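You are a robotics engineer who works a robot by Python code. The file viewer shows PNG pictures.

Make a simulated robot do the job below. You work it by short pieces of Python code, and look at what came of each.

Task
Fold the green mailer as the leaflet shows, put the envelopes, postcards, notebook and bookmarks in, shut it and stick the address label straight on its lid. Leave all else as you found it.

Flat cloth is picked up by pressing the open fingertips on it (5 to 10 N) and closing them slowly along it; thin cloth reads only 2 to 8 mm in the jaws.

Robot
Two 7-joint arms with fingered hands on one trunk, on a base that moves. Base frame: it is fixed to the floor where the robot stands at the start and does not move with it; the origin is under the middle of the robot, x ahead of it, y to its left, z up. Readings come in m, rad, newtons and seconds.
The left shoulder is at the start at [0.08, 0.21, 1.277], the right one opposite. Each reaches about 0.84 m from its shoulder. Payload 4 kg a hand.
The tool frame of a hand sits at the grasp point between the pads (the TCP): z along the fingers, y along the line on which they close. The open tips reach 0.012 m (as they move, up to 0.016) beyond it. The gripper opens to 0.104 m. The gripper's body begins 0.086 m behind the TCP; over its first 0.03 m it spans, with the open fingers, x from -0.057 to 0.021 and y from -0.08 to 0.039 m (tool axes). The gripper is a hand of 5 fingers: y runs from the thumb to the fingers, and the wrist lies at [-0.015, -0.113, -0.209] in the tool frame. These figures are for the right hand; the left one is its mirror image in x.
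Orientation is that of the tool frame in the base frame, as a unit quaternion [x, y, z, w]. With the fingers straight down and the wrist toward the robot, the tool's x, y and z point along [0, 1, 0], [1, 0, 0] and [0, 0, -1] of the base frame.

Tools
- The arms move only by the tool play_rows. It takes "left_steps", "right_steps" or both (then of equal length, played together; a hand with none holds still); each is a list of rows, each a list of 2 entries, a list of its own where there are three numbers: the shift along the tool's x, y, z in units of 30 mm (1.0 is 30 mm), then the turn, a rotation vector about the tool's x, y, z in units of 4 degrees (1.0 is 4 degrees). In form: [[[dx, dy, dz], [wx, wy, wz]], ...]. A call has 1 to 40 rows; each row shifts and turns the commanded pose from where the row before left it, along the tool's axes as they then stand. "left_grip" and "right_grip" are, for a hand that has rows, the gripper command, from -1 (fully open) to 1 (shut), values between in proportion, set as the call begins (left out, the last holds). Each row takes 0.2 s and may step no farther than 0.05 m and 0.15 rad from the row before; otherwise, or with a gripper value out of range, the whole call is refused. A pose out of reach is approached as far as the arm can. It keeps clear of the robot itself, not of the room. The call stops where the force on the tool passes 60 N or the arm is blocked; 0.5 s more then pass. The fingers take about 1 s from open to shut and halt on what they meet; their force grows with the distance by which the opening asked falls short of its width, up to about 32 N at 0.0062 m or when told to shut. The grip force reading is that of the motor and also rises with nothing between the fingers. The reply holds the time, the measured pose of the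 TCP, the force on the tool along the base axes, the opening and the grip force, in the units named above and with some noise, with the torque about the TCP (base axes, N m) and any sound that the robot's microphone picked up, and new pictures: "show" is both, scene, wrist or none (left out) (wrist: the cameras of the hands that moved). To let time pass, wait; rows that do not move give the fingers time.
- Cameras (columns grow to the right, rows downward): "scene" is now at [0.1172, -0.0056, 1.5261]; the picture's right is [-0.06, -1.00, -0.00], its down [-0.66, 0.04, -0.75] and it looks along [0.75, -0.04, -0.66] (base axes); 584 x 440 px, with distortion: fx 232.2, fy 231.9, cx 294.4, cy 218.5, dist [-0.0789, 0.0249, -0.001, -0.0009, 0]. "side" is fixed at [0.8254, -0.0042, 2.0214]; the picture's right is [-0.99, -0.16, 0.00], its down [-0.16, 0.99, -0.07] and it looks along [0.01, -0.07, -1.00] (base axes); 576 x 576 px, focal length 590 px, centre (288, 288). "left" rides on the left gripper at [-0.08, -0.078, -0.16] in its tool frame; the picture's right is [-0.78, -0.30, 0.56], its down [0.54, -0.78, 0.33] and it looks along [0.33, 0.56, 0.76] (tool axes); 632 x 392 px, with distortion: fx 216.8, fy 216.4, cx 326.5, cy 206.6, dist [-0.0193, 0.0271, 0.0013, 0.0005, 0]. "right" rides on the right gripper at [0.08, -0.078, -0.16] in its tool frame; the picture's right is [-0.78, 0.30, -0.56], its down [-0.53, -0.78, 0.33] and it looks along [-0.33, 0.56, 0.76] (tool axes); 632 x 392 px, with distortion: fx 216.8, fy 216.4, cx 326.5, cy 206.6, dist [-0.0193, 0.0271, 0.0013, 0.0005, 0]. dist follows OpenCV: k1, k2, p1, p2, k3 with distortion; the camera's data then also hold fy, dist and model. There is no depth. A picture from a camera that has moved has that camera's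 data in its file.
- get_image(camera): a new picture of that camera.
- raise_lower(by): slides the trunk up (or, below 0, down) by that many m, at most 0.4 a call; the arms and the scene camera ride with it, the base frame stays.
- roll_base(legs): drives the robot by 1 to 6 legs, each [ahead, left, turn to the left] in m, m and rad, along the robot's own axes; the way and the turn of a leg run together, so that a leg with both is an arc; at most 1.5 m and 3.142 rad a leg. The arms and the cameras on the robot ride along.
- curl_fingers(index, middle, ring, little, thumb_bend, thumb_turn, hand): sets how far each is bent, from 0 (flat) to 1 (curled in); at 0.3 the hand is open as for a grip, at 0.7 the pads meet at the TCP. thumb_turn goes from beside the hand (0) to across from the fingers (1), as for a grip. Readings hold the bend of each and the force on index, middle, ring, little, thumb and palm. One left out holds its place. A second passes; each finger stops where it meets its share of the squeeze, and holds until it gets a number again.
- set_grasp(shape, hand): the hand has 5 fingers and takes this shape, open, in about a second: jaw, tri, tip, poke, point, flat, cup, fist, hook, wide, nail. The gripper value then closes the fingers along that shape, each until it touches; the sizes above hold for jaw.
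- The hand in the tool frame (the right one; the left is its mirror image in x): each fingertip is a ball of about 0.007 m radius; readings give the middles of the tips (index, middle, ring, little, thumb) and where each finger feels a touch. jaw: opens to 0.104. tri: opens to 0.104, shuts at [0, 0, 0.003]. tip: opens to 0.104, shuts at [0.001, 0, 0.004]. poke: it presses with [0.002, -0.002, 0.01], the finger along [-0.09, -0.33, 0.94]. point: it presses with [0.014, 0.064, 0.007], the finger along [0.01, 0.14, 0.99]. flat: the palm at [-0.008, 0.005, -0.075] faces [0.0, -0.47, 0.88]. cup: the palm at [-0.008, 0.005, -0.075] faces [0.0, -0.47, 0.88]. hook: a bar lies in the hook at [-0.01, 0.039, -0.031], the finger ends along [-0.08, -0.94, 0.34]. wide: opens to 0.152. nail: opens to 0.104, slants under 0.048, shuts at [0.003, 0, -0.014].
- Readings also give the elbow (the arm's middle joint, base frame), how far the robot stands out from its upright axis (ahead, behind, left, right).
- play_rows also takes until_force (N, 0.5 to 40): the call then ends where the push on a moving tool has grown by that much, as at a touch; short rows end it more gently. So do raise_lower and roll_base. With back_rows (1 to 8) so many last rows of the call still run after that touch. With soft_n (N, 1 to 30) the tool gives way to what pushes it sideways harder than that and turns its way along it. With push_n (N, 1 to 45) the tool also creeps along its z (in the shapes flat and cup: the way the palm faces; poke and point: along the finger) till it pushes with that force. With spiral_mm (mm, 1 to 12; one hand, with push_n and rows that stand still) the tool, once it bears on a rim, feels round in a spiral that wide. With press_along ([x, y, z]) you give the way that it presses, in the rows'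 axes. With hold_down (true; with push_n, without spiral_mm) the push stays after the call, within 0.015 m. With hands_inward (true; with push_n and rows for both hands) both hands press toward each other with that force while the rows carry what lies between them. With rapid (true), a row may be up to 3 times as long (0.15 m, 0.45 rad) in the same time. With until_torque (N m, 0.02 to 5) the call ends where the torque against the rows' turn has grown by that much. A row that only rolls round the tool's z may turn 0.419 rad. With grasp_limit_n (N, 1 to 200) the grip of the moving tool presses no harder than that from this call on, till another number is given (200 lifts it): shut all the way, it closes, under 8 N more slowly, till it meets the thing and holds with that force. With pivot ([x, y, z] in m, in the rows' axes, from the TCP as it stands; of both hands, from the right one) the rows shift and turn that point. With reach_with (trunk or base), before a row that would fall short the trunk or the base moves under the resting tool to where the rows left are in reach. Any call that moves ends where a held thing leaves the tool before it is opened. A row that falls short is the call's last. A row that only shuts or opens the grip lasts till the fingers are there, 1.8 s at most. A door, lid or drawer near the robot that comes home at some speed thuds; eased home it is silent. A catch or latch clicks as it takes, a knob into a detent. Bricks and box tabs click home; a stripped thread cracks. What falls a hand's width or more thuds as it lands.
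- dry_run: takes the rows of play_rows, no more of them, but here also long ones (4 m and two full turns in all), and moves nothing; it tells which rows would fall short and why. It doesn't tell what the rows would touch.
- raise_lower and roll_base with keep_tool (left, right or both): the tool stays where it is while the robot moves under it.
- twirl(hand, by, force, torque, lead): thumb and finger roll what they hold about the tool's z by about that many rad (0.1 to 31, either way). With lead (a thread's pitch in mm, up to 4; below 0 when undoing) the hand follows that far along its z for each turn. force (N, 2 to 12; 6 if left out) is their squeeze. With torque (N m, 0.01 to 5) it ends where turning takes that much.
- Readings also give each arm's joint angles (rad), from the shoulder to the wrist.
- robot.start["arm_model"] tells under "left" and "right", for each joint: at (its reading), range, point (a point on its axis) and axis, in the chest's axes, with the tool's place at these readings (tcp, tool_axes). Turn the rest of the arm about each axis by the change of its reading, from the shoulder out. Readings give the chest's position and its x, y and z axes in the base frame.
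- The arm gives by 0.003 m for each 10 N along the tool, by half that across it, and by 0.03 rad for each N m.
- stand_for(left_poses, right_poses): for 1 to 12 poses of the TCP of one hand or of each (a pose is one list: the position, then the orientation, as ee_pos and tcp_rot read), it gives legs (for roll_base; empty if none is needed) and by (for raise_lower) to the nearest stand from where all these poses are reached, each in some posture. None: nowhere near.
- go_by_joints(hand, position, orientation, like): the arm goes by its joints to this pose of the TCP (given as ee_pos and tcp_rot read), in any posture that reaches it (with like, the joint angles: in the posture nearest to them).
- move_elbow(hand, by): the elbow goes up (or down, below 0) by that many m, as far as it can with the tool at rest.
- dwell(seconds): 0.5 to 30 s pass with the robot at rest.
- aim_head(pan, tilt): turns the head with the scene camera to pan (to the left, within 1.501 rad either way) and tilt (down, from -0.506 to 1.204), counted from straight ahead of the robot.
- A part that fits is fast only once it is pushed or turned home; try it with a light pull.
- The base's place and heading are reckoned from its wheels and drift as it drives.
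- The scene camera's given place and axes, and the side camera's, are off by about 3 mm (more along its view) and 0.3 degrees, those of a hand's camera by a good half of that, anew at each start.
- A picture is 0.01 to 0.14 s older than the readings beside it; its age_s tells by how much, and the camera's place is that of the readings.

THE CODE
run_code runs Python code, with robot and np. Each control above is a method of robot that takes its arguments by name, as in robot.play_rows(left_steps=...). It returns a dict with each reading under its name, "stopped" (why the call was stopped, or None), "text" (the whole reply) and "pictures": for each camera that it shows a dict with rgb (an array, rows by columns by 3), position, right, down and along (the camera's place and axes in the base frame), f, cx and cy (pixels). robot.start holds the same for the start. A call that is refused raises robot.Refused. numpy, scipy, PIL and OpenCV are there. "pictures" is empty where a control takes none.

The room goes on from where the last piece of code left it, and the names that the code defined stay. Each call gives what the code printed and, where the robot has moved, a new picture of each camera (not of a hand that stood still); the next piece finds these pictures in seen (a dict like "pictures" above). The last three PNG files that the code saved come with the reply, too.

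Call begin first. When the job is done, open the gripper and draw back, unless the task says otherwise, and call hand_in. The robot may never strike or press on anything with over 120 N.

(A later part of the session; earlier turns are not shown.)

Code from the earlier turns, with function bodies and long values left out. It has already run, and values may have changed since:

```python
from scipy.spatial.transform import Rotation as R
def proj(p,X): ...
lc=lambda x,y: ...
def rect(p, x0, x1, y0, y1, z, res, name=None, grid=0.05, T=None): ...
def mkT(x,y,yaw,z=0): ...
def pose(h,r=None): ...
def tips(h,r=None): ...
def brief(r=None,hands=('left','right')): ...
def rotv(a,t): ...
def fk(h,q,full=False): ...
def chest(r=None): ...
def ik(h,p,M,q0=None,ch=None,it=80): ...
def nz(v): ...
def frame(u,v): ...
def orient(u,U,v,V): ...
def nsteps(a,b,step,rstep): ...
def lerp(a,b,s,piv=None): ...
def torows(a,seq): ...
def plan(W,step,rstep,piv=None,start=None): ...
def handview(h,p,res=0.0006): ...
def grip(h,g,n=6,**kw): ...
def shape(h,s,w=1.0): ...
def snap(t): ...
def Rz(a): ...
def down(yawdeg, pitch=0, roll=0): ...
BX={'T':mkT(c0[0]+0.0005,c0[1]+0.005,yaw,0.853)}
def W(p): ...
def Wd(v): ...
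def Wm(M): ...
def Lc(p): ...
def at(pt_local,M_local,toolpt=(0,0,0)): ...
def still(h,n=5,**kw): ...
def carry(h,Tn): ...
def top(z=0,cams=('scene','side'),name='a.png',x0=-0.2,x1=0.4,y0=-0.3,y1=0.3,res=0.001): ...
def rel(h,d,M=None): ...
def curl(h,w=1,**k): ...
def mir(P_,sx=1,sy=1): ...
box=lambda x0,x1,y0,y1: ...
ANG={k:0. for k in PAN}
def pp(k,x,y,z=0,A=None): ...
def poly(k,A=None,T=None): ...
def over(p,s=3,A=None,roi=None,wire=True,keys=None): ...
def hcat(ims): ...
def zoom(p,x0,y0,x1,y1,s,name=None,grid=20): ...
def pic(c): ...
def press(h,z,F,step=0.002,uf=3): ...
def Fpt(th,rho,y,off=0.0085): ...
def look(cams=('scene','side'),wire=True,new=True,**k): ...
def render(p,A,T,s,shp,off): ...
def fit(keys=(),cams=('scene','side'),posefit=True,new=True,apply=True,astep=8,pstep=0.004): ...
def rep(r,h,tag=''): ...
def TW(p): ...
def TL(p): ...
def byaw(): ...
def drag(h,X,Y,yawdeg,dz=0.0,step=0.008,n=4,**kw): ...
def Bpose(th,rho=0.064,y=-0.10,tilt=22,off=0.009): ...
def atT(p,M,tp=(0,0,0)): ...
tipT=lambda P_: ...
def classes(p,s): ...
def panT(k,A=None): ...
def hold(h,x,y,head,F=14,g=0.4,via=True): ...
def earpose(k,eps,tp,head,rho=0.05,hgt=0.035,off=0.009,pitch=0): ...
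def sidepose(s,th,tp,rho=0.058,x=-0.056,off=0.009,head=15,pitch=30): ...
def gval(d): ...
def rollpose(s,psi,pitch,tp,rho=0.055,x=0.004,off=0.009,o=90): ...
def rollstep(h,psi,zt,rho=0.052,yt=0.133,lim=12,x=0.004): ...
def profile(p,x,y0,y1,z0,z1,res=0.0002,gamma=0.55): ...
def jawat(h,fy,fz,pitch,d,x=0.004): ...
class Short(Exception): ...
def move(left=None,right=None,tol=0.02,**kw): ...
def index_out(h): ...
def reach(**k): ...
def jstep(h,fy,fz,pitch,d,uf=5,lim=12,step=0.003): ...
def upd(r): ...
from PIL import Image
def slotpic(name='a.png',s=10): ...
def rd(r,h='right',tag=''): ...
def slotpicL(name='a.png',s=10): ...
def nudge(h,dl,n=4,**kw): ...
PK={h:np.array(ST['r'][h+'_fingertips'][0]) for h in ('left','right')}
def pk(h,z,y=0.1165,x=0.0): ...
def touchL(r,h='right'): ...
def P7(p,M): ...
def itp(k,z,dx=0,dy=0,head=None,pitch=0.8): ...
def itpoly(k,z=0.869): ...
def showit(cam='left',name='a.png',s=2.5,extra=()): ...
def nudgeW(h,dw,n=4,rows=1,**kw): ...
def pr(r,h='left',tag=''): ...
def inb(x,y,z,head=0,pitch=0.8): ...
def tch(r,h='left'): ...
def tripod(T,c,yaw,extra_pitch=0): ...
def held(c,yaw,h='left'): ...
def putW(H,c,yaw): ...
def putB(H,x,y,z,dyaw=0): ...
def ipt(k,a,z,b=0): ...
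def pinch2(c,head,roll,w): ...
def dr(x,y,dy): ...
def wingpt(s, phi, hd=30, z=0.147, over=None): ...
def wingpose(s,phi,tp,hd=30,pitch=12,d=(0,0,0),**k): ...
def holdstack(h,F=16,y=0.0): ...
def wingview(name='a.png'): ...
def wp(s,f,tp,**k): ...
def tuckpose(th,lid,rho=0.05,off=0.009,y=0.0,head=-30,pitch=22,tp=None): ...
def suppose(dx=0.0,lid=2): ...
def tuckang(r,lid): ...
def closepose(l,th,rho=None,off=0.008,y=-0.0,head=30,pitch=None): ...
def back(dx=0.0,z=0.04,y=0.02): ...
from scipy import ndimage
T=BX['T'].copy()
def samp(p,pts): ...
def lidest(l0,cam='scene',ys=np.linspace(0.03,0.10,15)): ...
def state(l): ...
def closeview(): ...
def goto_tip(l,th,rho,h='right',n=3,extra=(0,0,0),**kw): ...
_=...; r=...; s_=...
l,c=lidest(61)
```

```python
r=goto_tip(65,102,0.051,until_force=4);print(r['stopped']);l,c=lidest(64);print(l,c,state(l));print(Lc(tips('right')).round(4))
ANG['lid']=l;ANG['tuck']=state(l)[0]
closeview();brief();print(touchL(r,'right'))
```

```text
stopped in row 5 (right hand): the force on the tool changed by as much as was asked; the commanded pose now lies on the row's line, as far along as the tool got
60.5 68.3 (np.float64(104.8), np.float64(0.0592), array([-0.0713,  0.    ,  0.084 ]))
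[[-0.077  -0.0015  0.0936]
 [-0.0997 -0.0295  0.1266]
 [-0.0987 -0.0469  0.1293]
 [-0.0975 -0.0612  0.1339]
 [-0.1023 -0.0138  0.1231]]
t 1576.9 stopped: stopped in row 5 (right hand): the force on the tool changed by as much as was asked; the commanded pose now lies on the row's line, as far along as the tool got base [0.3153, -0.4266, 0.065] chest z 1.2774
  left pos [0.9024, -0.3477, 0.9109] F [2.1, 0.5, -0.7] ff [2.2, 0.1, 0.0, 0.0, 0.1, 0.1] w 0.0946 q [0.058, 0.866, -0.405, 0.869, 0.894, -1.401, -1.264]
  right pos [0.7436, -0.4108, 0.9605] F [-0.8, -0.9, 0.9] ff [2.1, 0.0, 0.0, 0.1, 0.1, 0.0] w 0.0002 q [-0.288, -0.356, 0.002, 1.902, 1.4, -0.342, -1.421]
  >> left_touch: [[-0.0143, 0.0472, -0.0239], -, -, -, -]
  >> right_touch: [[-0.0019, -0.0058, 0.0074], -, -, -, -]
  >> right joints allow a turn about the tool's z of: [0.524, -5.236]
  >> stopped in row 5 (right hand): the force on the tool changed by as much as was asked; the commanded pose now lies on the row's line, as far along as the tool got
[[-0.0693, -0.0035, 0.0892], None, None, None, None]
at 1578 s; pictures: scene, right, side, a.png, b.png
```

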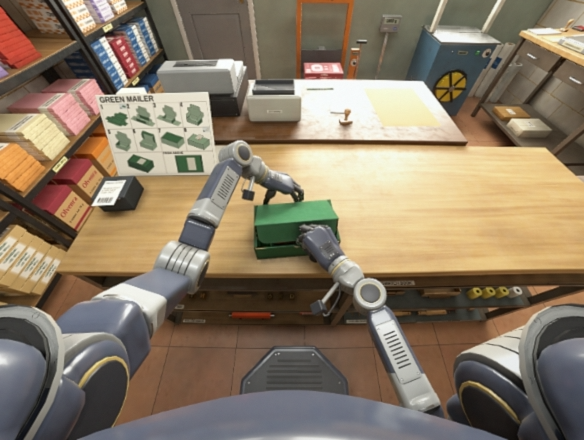

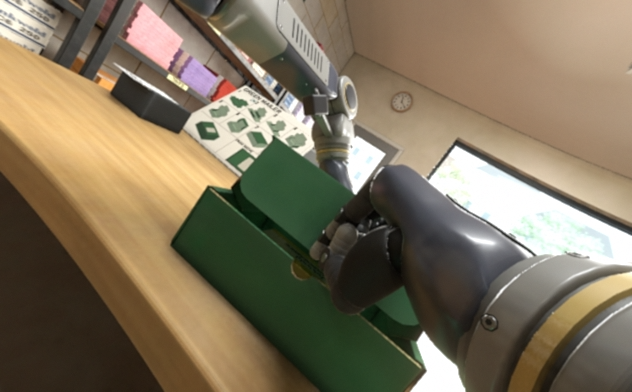

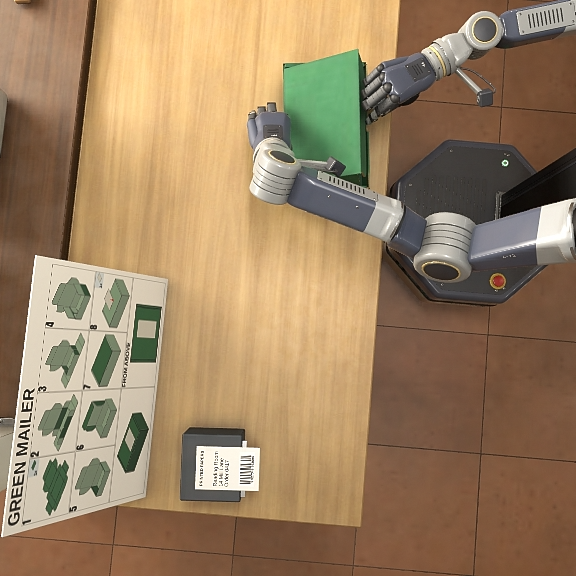

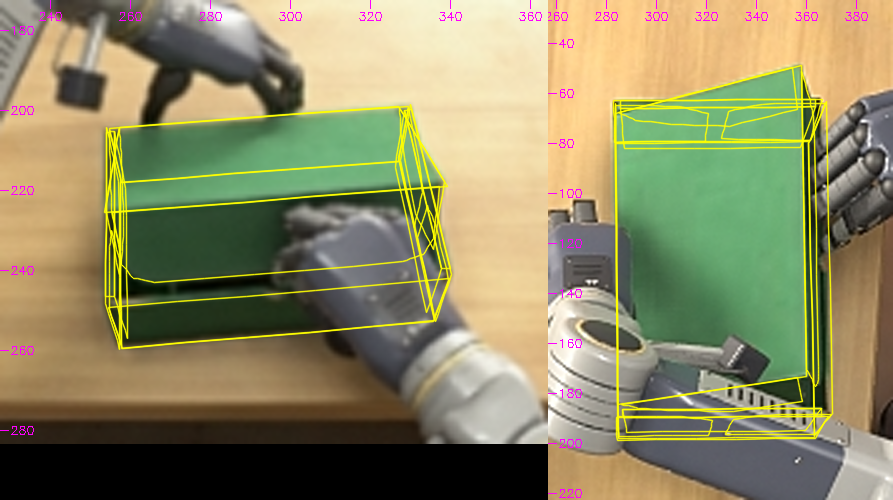

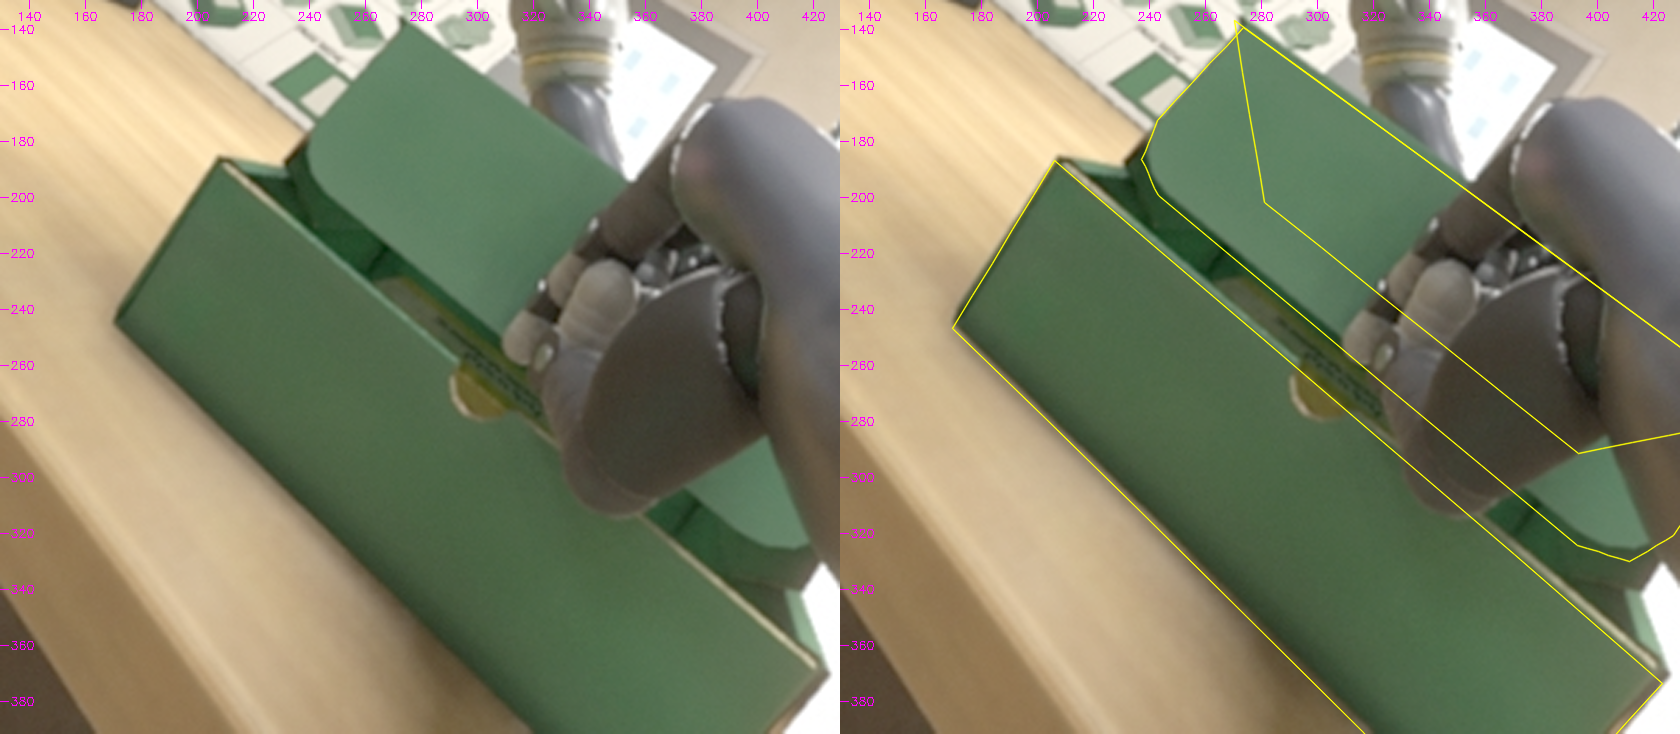

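```python
r=still('left',3);print(Lc(tips('left')).round(4),touchL(r,'left'));print(tch(r,'left'))
r=nudgeW('left',Wd([-0.0003,0,0.012]),n=3,rows=4);print(Lc(tips('left'))[0].round(4),touchL(r,'left'));brief()
r=nudgeW('left',Wd([-0.0005,0,0.010]),n=3,rows=4);print(Lc(tips('left'))[0].round(4),touchL(r,'left'));brief()
l,c=lidest(61);print(l,c,state(l))
```

```text
[[ 0.09   -0.0151  0.043 ]
 [ 0.1073 -0.0255  0.0452]
 [ 0.1227 -0.0254  0.0503]
 [ 0.1374 -0.023   0.0697]
 [ 0.0954  0.094   0.0455]] [[0.0806, -0.0134, 0.0723], None, None, None, None]
left_touch: [[-0.0132, 0.0472, -0.0254], -, -, -, -]
[ 0.0914 -0.0167  0.055 ] [[0.082, -0.0152, 0.0728], None, None, None, None]
t 1582.7 stopped: None base [0.3152, -0.4266, 0.065] chest z 1.2775
  left pos [0.9034, -0.3468, 0.9227] F [0.0, 1.6, 0.2] ff [0.3, 0.0, 0.1, 0.0, 0.0, 0.0] w 0.0946 q [0.063, 0.874, -0.403, 0.897, 0.894, -1.429, -1.244]
  right pos [0.7439, -0.411, 0.9606] F [-1.7, 0.0, 1.2] ff [0.6, 0.1, 1.2, 0.0, 0.1, 0.0] w 0.0002 q [-0.288, -0.356, 0.002, 1.901, 1.401, -0.34, -1.422]
  >> left_mean force: [0.24, 0.39, 0.21]
  >> left_touch: [[-0.0135, 0.0493, -0.013], -, -, -, -]
  >> right_mean force: [-1.39, -0.36, 1.1]
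  >> right_touch: [[0.0005, 0.0129, -0.0144], -, [-0.0323, 0.0251, -0.0283], -, -]
  >> left joints allow a turn about the tool's z of: [0.698, -3.142]
[ 0.0875 -0.0221  0.067 ] [None, None, None, None, None]
t 1584.3 stopped: None base [0.3152, -0.4266, 0.065] chest z 1.2775
  left pos [0.9001, -0.3464, 0.9326] F [0.0, 0.2, 0.5] ff [0.0, 0.0, 0.1, 0.1, 0.0, 0.0] w 0.0972 q [0.066, 0.883, -0.401, 0.915, 0.894, -1.45, -1.229]
  right pos [0.7436, -0.4112, 0.9606] F [-1.4, -0.2, -0.4] ff [1.3, 0.1, 1.1, 0.0, 0.0, 0.1] w 0.0002 q [-0.288, -0.356, 0.003, 1.901, 1.403, -0.34, -1.424]
  >> left_mean force: [0.36, 0.14, 0.31]
  >> right_mean force: [-1.93, -0.58, 0.93]
  >> right_touch: [[-0.0009, 0.0147, -0.0139], -, [-0.0331, 0.026, -0.0279], -, -]
  >> left joints allow a turn about the tool's z of: [0.698, -3.142]
68.5 1.0 (np.float64(113.9), np.float64(0.0308), array([-0.0606,  0.    ,  0.0628]))
at 1584 s; pictures: scene, left, side
```

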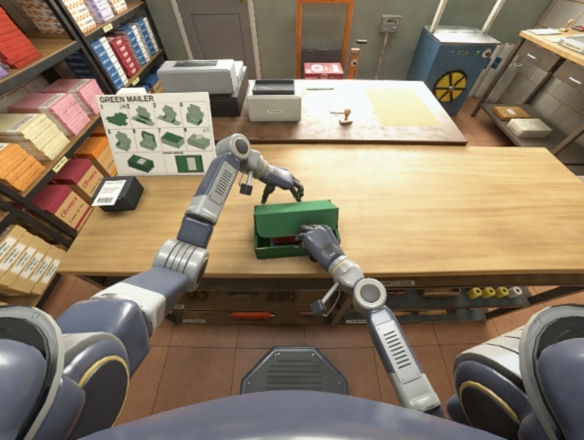

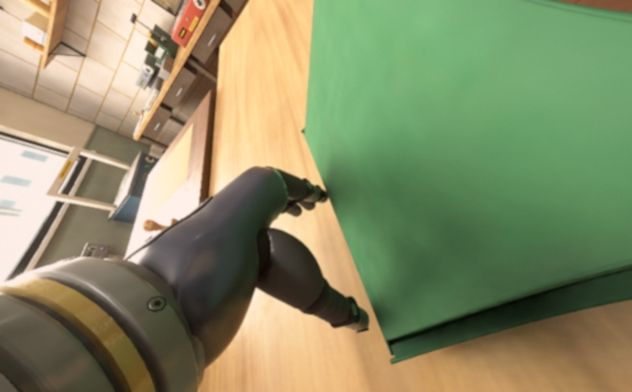

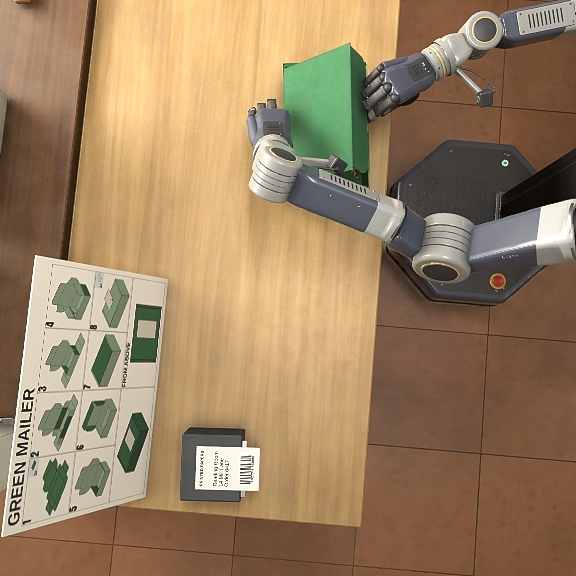

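```python
r=still('right',3);print(touchL(r,'right'),Lc(tips('right')).round(4))
l,c=lidest(50);print(l,c)
ANG['lid']=l
tp=[np.array(t) for t in touchL(r,'right') if t is not None]
for t in tp:
    Hh=pp('lid',0.304,0,0,{'lid':l});v=t-Hh;print(np.degrees(np.arctan2(-v[0],v[2]))%360-l,np.hypot(v[0],v[2]))
t=tp[0];v=t-Hh;ANG['tuck']=np.degrees(np.arctan2(-v[0],v[2]))%360-l
closeview()
```

```text
[None, None, [-0.0582, -0.0338, 0.1362], None, None] [[-0.0698  0.0004  0.0987]
 [-0.0995 -0.0297  0.1268]
 [-0.099  -0.0483  0.1309]
 [-0.0974 -0.0614  0.134 ]
 [-0.1022 -0.014   0.1232]]
48.75 49.4
101.28486110598035 0.04388695695454699
at 1588 s; pictures: scene, side, a.png, b.png
```

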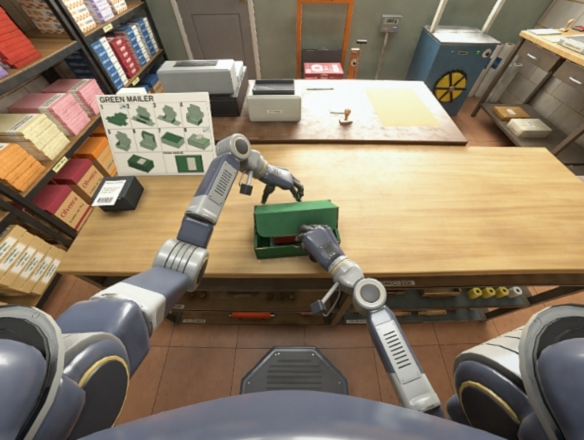

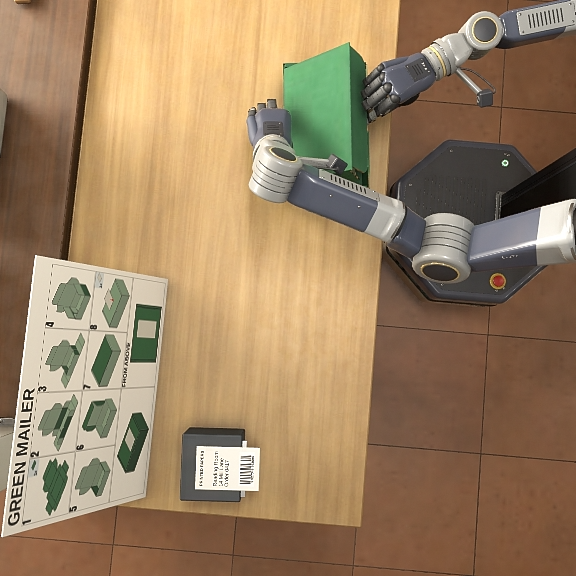

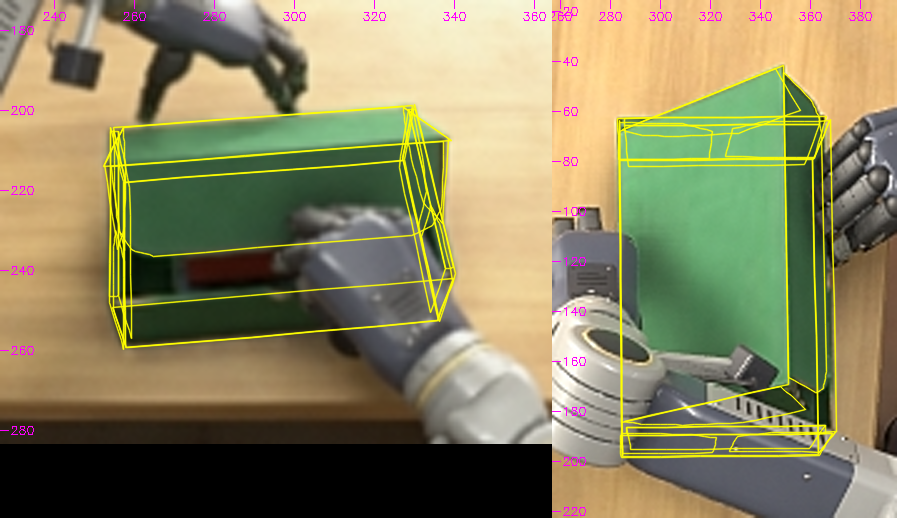

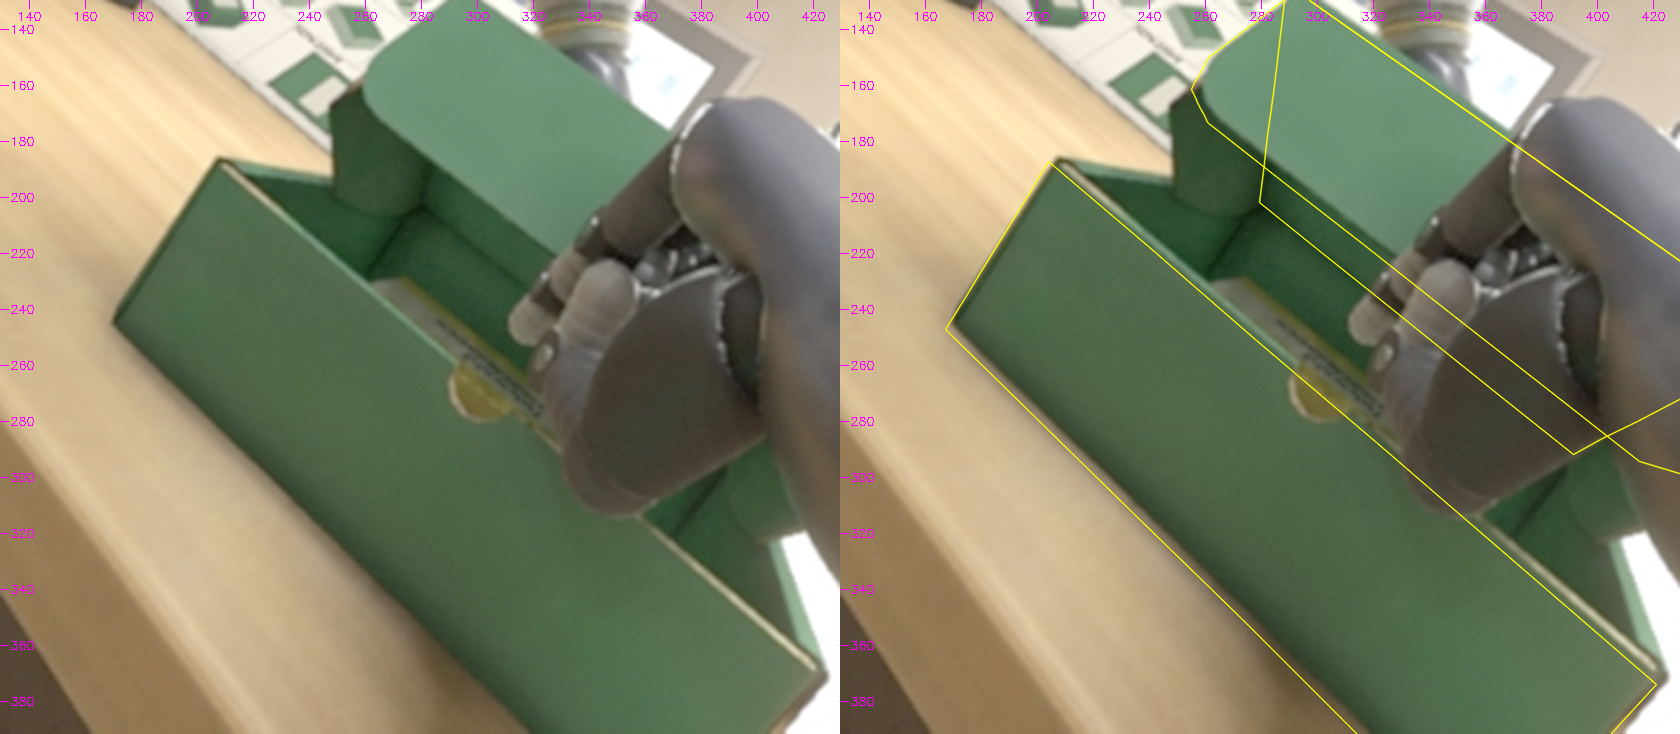

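```python
def lidpt(l,s,off=0.0085):
    a=np.radians(l);return np.array([0.078-s*np.sin(a)+off*np.cos(a),0,0.074+s*np.cos(a)+off*np.sin(a)])
def lidgo(l,s=0.06,extra=(0,0,0),n=3,stepmax=0.003,**kw):
    cur=Lc(tips('left'))[0];d=lidpt(l,s)+np.array(extra)-cur;d[1]=0
    k=max(1,int(np.ceil(np.linalg.norm(d)/stepmax)))
    return nudgeW('left',Wd(d),n=n,rows=k,**kw)
print(pp('lid',0.304,0,0,{'lid':50}),lidpt(50,0.152,0))
r=nudgeW('left',Wd([0.004,-0.008,0.07]),n=1,rows=7)
r=lidgo(48.75,0.06,extra=(0.004,0,0.008),stepmax=0.01);print(Lc(tips('left')).round(4),touchL(r,'left'))
r=lidgo(52,0.06);print(Lc(tips('left'))[0].round(4),touchL(r,'left'));brief();print(lidest(52))
```

```text
[-0.0384  0.      0.1717] [-0.0384  0.      0.1717]
[[ 0.0436 -0.0305  0.1268]
 [ 0.0609 -0.0327  0.1278]
 [ 0.0764 -0.0326  0.1329]
 [ 0.0911 -0.0303  0.1523]
 [ 0.0494  0.0866  0.1303]] [None, None, None, None, None]
[ 0.0367 -0.0324  0.1192] [[0.0322, -0.0365, 0.1155], None, None, None, None]
t 1596.7 stopped: None base [0.3152, -0.4266, 0.065] chest z 1.2775
  left pos [0.8511, -0.3646, 0.9842] F [2.2, 2.5, 2.8] ff [3.3, 0.1, 0.1, 0.0, 0.0, 0.0] w 0.0975 q [0.084, 0.792, -0.407, 1.267, 0.862, -1.611, -1.021]
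  right pos [0.7429, -0.4101, 0.9589] F [-2.4, -0.7, 0.2] ff [0.5, 0.0, 1.8, 0.0, 0.0, 0.1] w 0.0002 q [-0.288, -0.356, 0.002, 1.901, 1.407, -0.337, -1.428]
  >> left_mean force: [1.6, 0.51, 1.98]
  >> left_touch: [[-0.0106, 0.0616, 0.0062], -, -, -, -]
  >> right_mean force: [-2.13, -0.05, 0.03]
  >> right_touch: [[-0.0003, 0.0132, -0.0128], -, [-0.0335, 0.0248, -0.0274], -, -]
  >> left joints allow a turn about the tool's z of: [1.745, -4.014]
(np.float64(50.25), np.float64(44.5))
at 1597 s; pictures: scene, left, side
```

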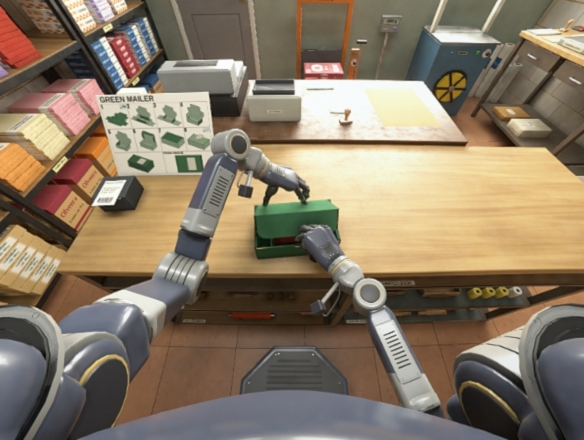

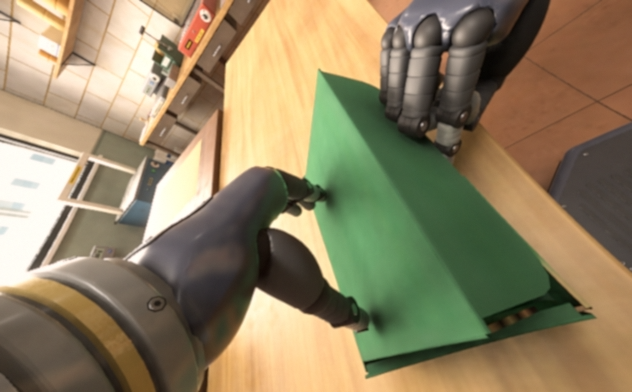

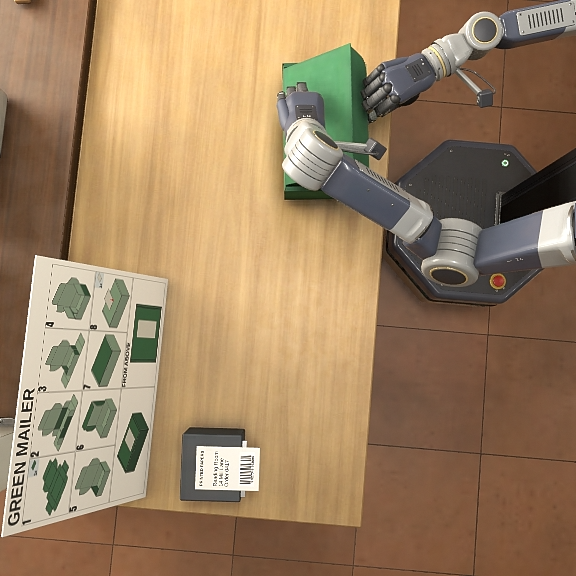

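```python
r=lidgo(58,0.06,until_force=5,stepmax=0.002);print(Lc(tips('left'))[0].round(4),touchL(r,'left'),touchL(r,'right'));brief();l,c=lidest(56);print(l,c)
def tiltR(a,d=(0,0,0)):
    p,M=pose('right');t=tips('right')[0];Q=R.from_rotvec(Wd([0,-np.radians(a),0])).as_matrix()
    return t+Q@(p-t)+Wd(d),Q@M
print(Lc(tips('right')).round(4))
print(move(right=tiltR(12),dry=True)['text'][:600])
ANG['lid']=l;closeview()
```

```text
[ 0.0331 -0.032   0.1185] [[0.0291, -0.0356, 0.1133], None, None, None, None] [[-0.0726, -0.0034, 0.1114], None, None, None, None]
t 1598.9 stopped: stopped in row 5 (left hand): the force on the tool changed by as much as was asked; the commanded pose now lies on the row's line, as far along as the tool got base [0.3152, -0.4266, 0.065] chest z 1.2775
  left pos [0.8481, -0.3649, 0.9833] F [2.9, 0.1, 3.3] ff [4.0, 0.1, 0.0, 0.0, 0.0, 0.0] w 0.0972 q [0.086, 0.782, -0.405, 1.281, 0.857, -1.606, -1.014]
  right pos [0.7421, -0.4121, 0.9594] F [-2.4, -0.9, -0.7] ff [2.5, 0.0, 0.1, 0.1, 0.0, 0.1] w 0.0002 q [-0.288, -0.358, 0.002, 1.901, 1.41, -0.339, -1.431]
  >> left_touch: [[-0.0112, 0.0608, 0.0077], -, -, -, -]
  >> right_touch: [[-0.0002, 0.011, -0.0087], -, -, -, -]
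  >> left joints allow a turn about the tool's z of: [1.745, -4.014]
  >> stopped in row 5 (left hand): the force on the tool changed by as much as was asked; the commanded pose now lies on the row's line, as far along as the tool got
51.75 44.4
[[-0.0727 -0.0009  0.0956]
 [-0.1015 -0.0304  0.1255]
 [-0.101  -0.0471  0.1286]
 [-0.0995 -0.0622  0.1327]
 [-0.1041 -0.0147  0.122 ]]
every row is in reach
right fingertips at the last pose, as now bent (base frame): [[0.746, -0.404, 0.959], [0.714, -0.441, 0.98], [0.718, -0.459, 0.983], [0.721, -0.473, 0.987], [0.709, -0.426, 0.976]]
every row is in reach
right fingertips at the last pose, as now bent (base frame): [[0.746, -0.404, 0.959], [0.714, -0.441, 0.98], [0.718, -0.459, 0.983], [0.721, -0.473, 0.987], [0.709, -0.426, 0.976]]
at 1600 s; pictures: scene, side, a.png, b.png
```

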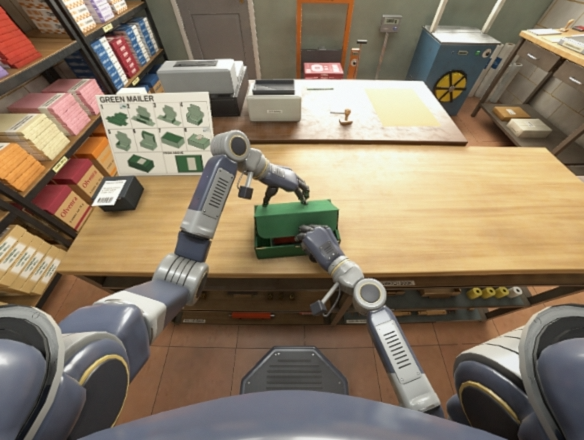

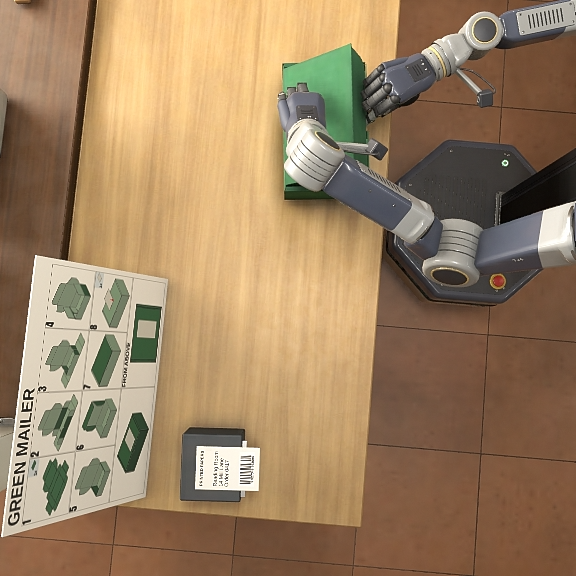

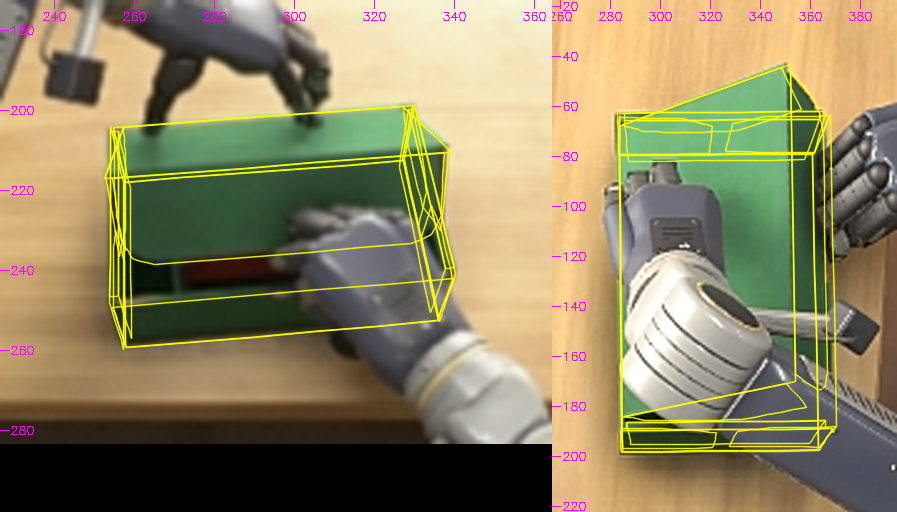

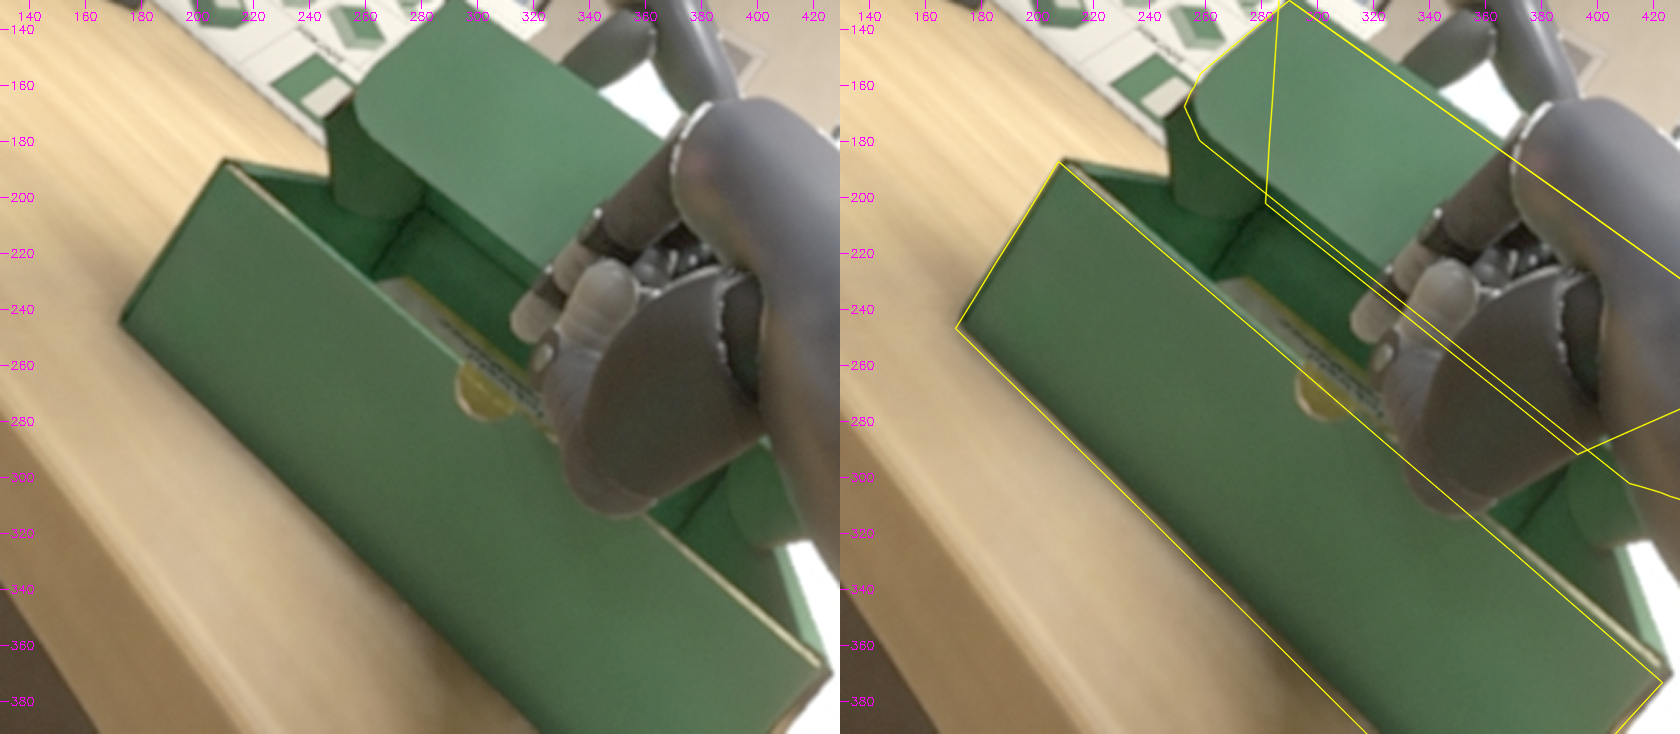

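```python
r=nudgeW('right',Wd([-0.006,0,0.008]),n=2,rows=4);print(Lc(tips('right'))[0].round(4),touchL(r,'right'),rd(r,'right_mean force') if False else '');brief()
r=nudgeW('right',Wd([0.002,0,0.016]),n=3,rows=6);print(Lc(tips('right'))[0].round(4),touchL(r,'right'));brief()
l,c=lidest(53);print(l,c,state(l));ANG['lid']=l;ANG['tuck']=state(l)[0];closeview()
```

```text
[-0.0854 -0.0021  0.0999] [[-0.0805, -0.0031, 0.1171], None, None, None, None] 
t 1602.6 stopped: None base [0.3152, -0.4266, 0.065] chest z 1.2775
  left pos [0.8484, -0.3635, 0.9829] F [0.9, -0.8, 1.1] ff [1.6, 0.0, 0.1, 0.0, 0.0, 0.0] w 0.0982 q [0.086, 0.785, -0.407, 1.272, 0.859, -1.611, -1.021]
  right pos [0.7373, -0.4113, 0.9668] F [-1.2, -0.4, 0.7] ff [1.6, 0.0, 0.1, 0.1, 0.1, 0.0] w 0.0002 q [-0.286, -0.375, -0.003, 1.936, 1.353, -0.342, -1.372]
  >> left_mean force: [0.04, 0.06, 1.31]
  >> left_touch: [[-0.0097, 0.062, 0.0065], -, -, -, -]
  >> right_mean force: [-0.92, -0.21, 0.14]
  >> right_touch: [[0.0004, 0.0074, -0.0102], -, -, -, -]
  >> right joints allow a turn about the tool's z of: [0.524, -5.236]
[-0.0842 -0.0011  0.1149] [[-0.0793, -0.0014, 0.128], None, None, None, None]
t 1604.6 stopped: None base [0.3153, -0.4266, 0.065] chest z 1.2775
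  left pos [0.8493, -0.3651, 0.9842] F [2.7, 0.8, 5.8] ff [6.2, 0.0, 0.1, 0.1, 0.0, 0.1] w 0.0982 q [0.087, 0.787, -0.403, 1.276, 0.86, -1.607, -1.019]
  right pos [0.7384, -0.4102, 0.9818] F [-2.4, -0.5, -2.1] ff [2.8, 0.1, 0.0, 0.0, 0.0, 0.0] w 0.0002 q [-0.26, -0.363, -0.021, 1.981, 1.21, -0.368, -1.225]
  >> left_mean force: [2.72, 0.57, 5.23]
  >> left_touch: [[-0.0088, 0.0635, 0.0049], -, -, -, -]
  >> right_mean force: [-2.34, -0.44, -0.99]
  >> right_touch: [[0.0011, 0.0046, -0.0072], -, -, -, -]
  >> right joints allow a turn about the tool's z of: [0.524, -5.236]
47.75 36.4 (np.float64(99.1), np.float64(0.0785), array([-0.0712,  0.    ,  0.1201]))
at 1605 s; pictures: scene, right, side, a.png, b.png
```

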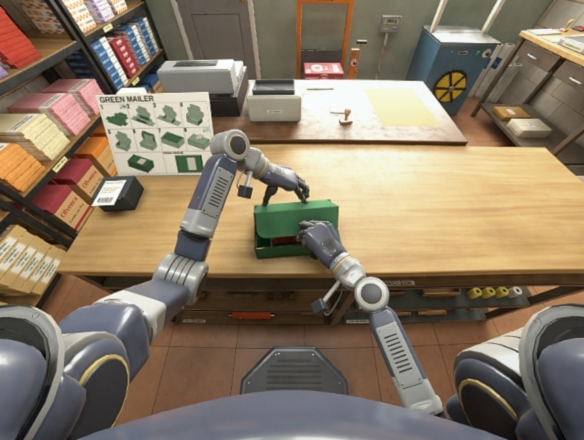

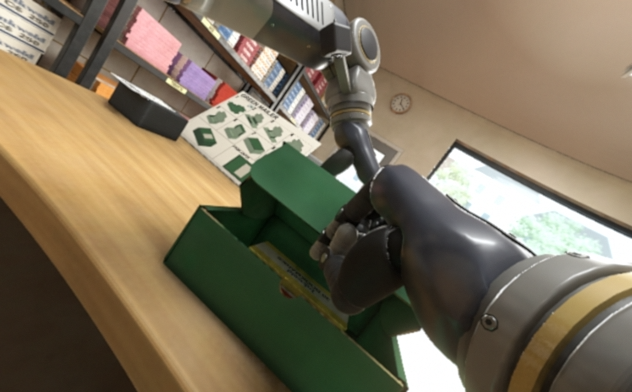

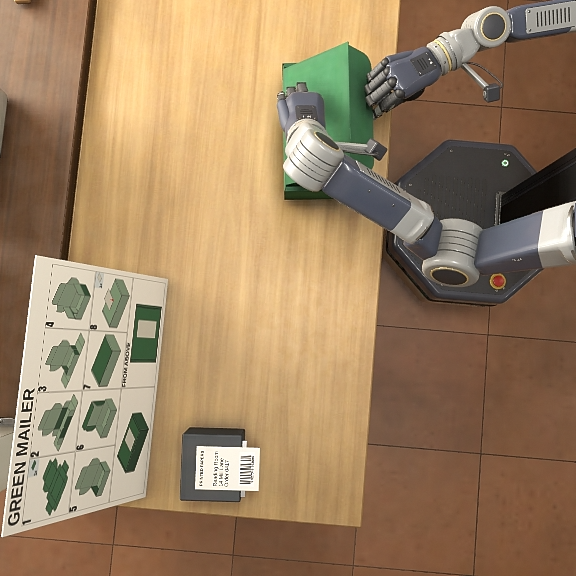

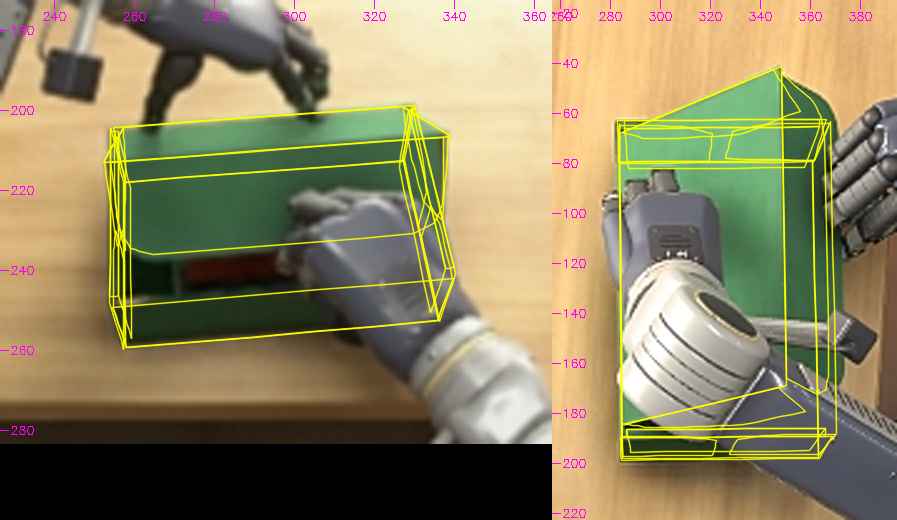

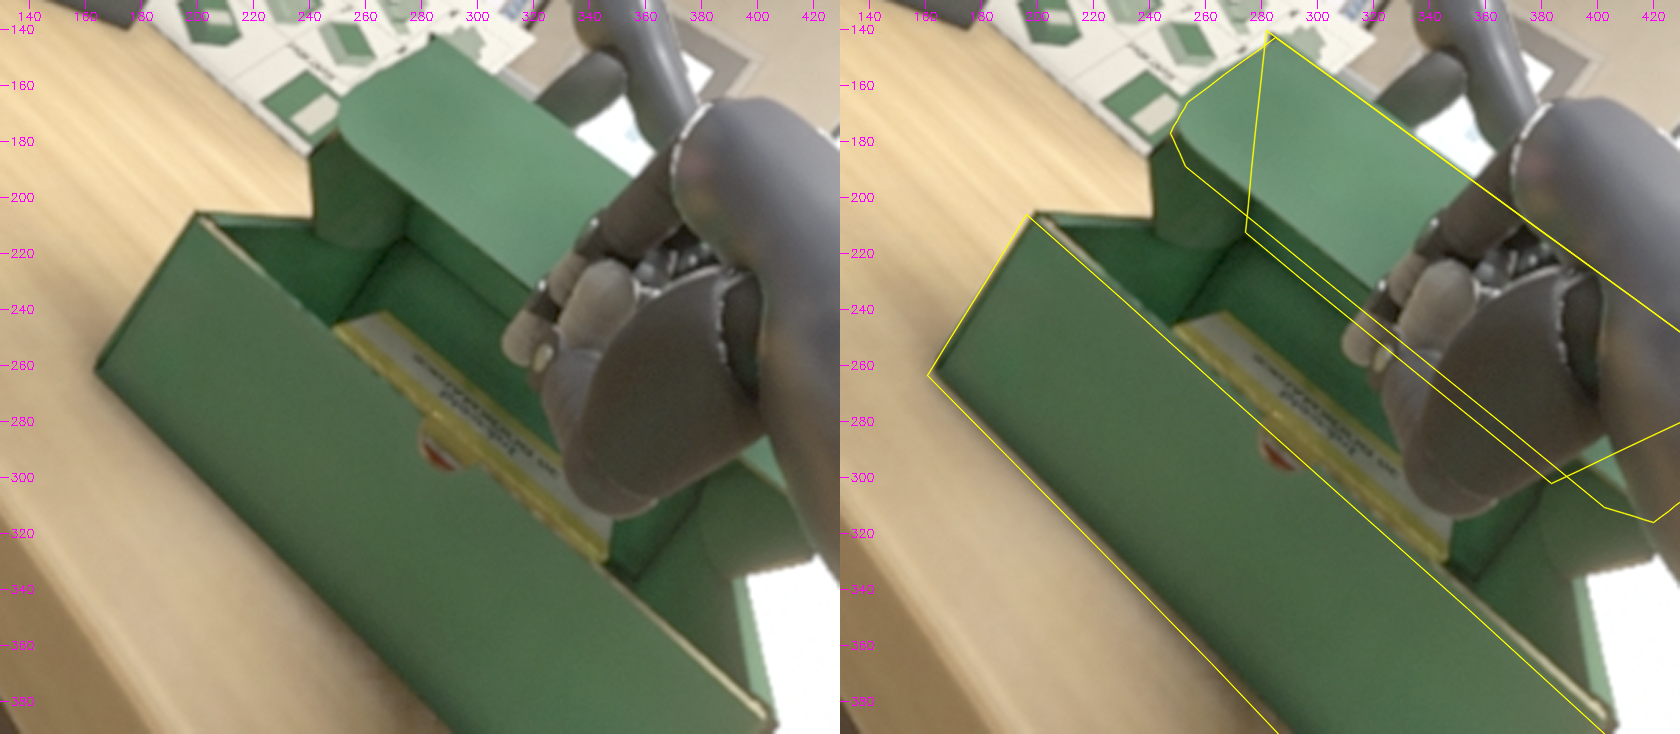

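```python
r=nudgeW('right',Wd([-0.010,0,-0.006]),n=0,rows=3)
r=nudgeW('right',Wd([-0.022,0,0.004]),n=3,rows=5);print(Lc(tips('right'))[0].round(4),touchL(r,'right'));brief()
l,c=lidest(51);print(l,c)
r=lidgo(l-3,0.105,stepmax=0.004);print(Lc(tips('left'))[0].round(4),touchL(r,'left'),lidest(l))
r=lidgo(55,0.105,stepmax=0.003);print(Lc(tips('left'))[0].round(4),touchL(r,'left'));brief()
l,c=lidest(54);print(l,c);ANG['lid']=l;ANG['tuck']=76;closeview()
```

```text
[-0.1101  0.0011  0.1159] [None, None, None, None, None]
t 1608.0 stopped: None base [0.3152, -0.4266, 0.065] chest z 1.2775
  left pos [0.8493, -0.3633, 0.9821] F [0.0, 0.1, 1.0] ff [0.8, 0.0, 0.0, 0.0, 0.0, 0.0] w 0.0982 q [0.084, 0.787, -0.408, 1.272, 0.857, -1.611, -1.021]
  right pos [0.7064, -0.4166, 0.9803] F [1.1, 1.0, -0.6] ff [0.1, 0.0, 0.0, 0.0, 0.0, 0.1] w 0.0002 q [-0.302, -0.489, -0.021, 2.042, 1.349, -0.309, -1.377]
  >> left_mean force: [0.02, 0.07, 0.73]
  >> left_touch: [[-0.0111, 0.0603, 0.0074], -, -, -, -]
  >> right_mean force: [-0.14, -0.21, -0.1]
  >> right joints allow a turn about the tool's z of: [0.524, -5.236]
52.75 35.4
[ 0.0013 -0.0305  0.1484] [[-0.0024, -0.0344, 0.1436], None, None, None, None] (np.float64(50.5), np.float64(40.5))
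[-0.0036 -0.032   0.1435] [[-0.0071, -0.0342, 0.138], None, None, None, None]
t 1613.6 stopped: None base [0.3153, -0.4266, 0.065] chest z 1.2775
  left pos [0.811, -0.3696, 1.0078] F [0.1, 0.6, 0.6] ff [1.0, 0.0, 0.0, 0.1, 0.0, 0.0] w 0.0959 q [0.093, 0.735, -0.412, 1.47, 0.852, -1.707, -0.909]
  right pos [0.7065, -0.4165, 0.9804] F [0.2, 0.8, 0.2] ff [0.0, 0.0, 0.0, 0.0, 0.0, 0.1] w 0.0002 q [-0.302, -0.489, -0.021, 2.042, 1.349, -0.309, -1.377]
  >> left_mean force: [0.39, 0.28, 0.63]
  >> left_touch: [[-0.0096, 0.061, 0.007], -, -, -, -]
  >> right_mean force: [-0.11, 0.1, -0.05]
  >> left joints allow a turn about the tool's z of: [2.269, -4.363]
54.5 38.0
at 1615 s; pictures: scene, right, left, side, a.png, b.png
```

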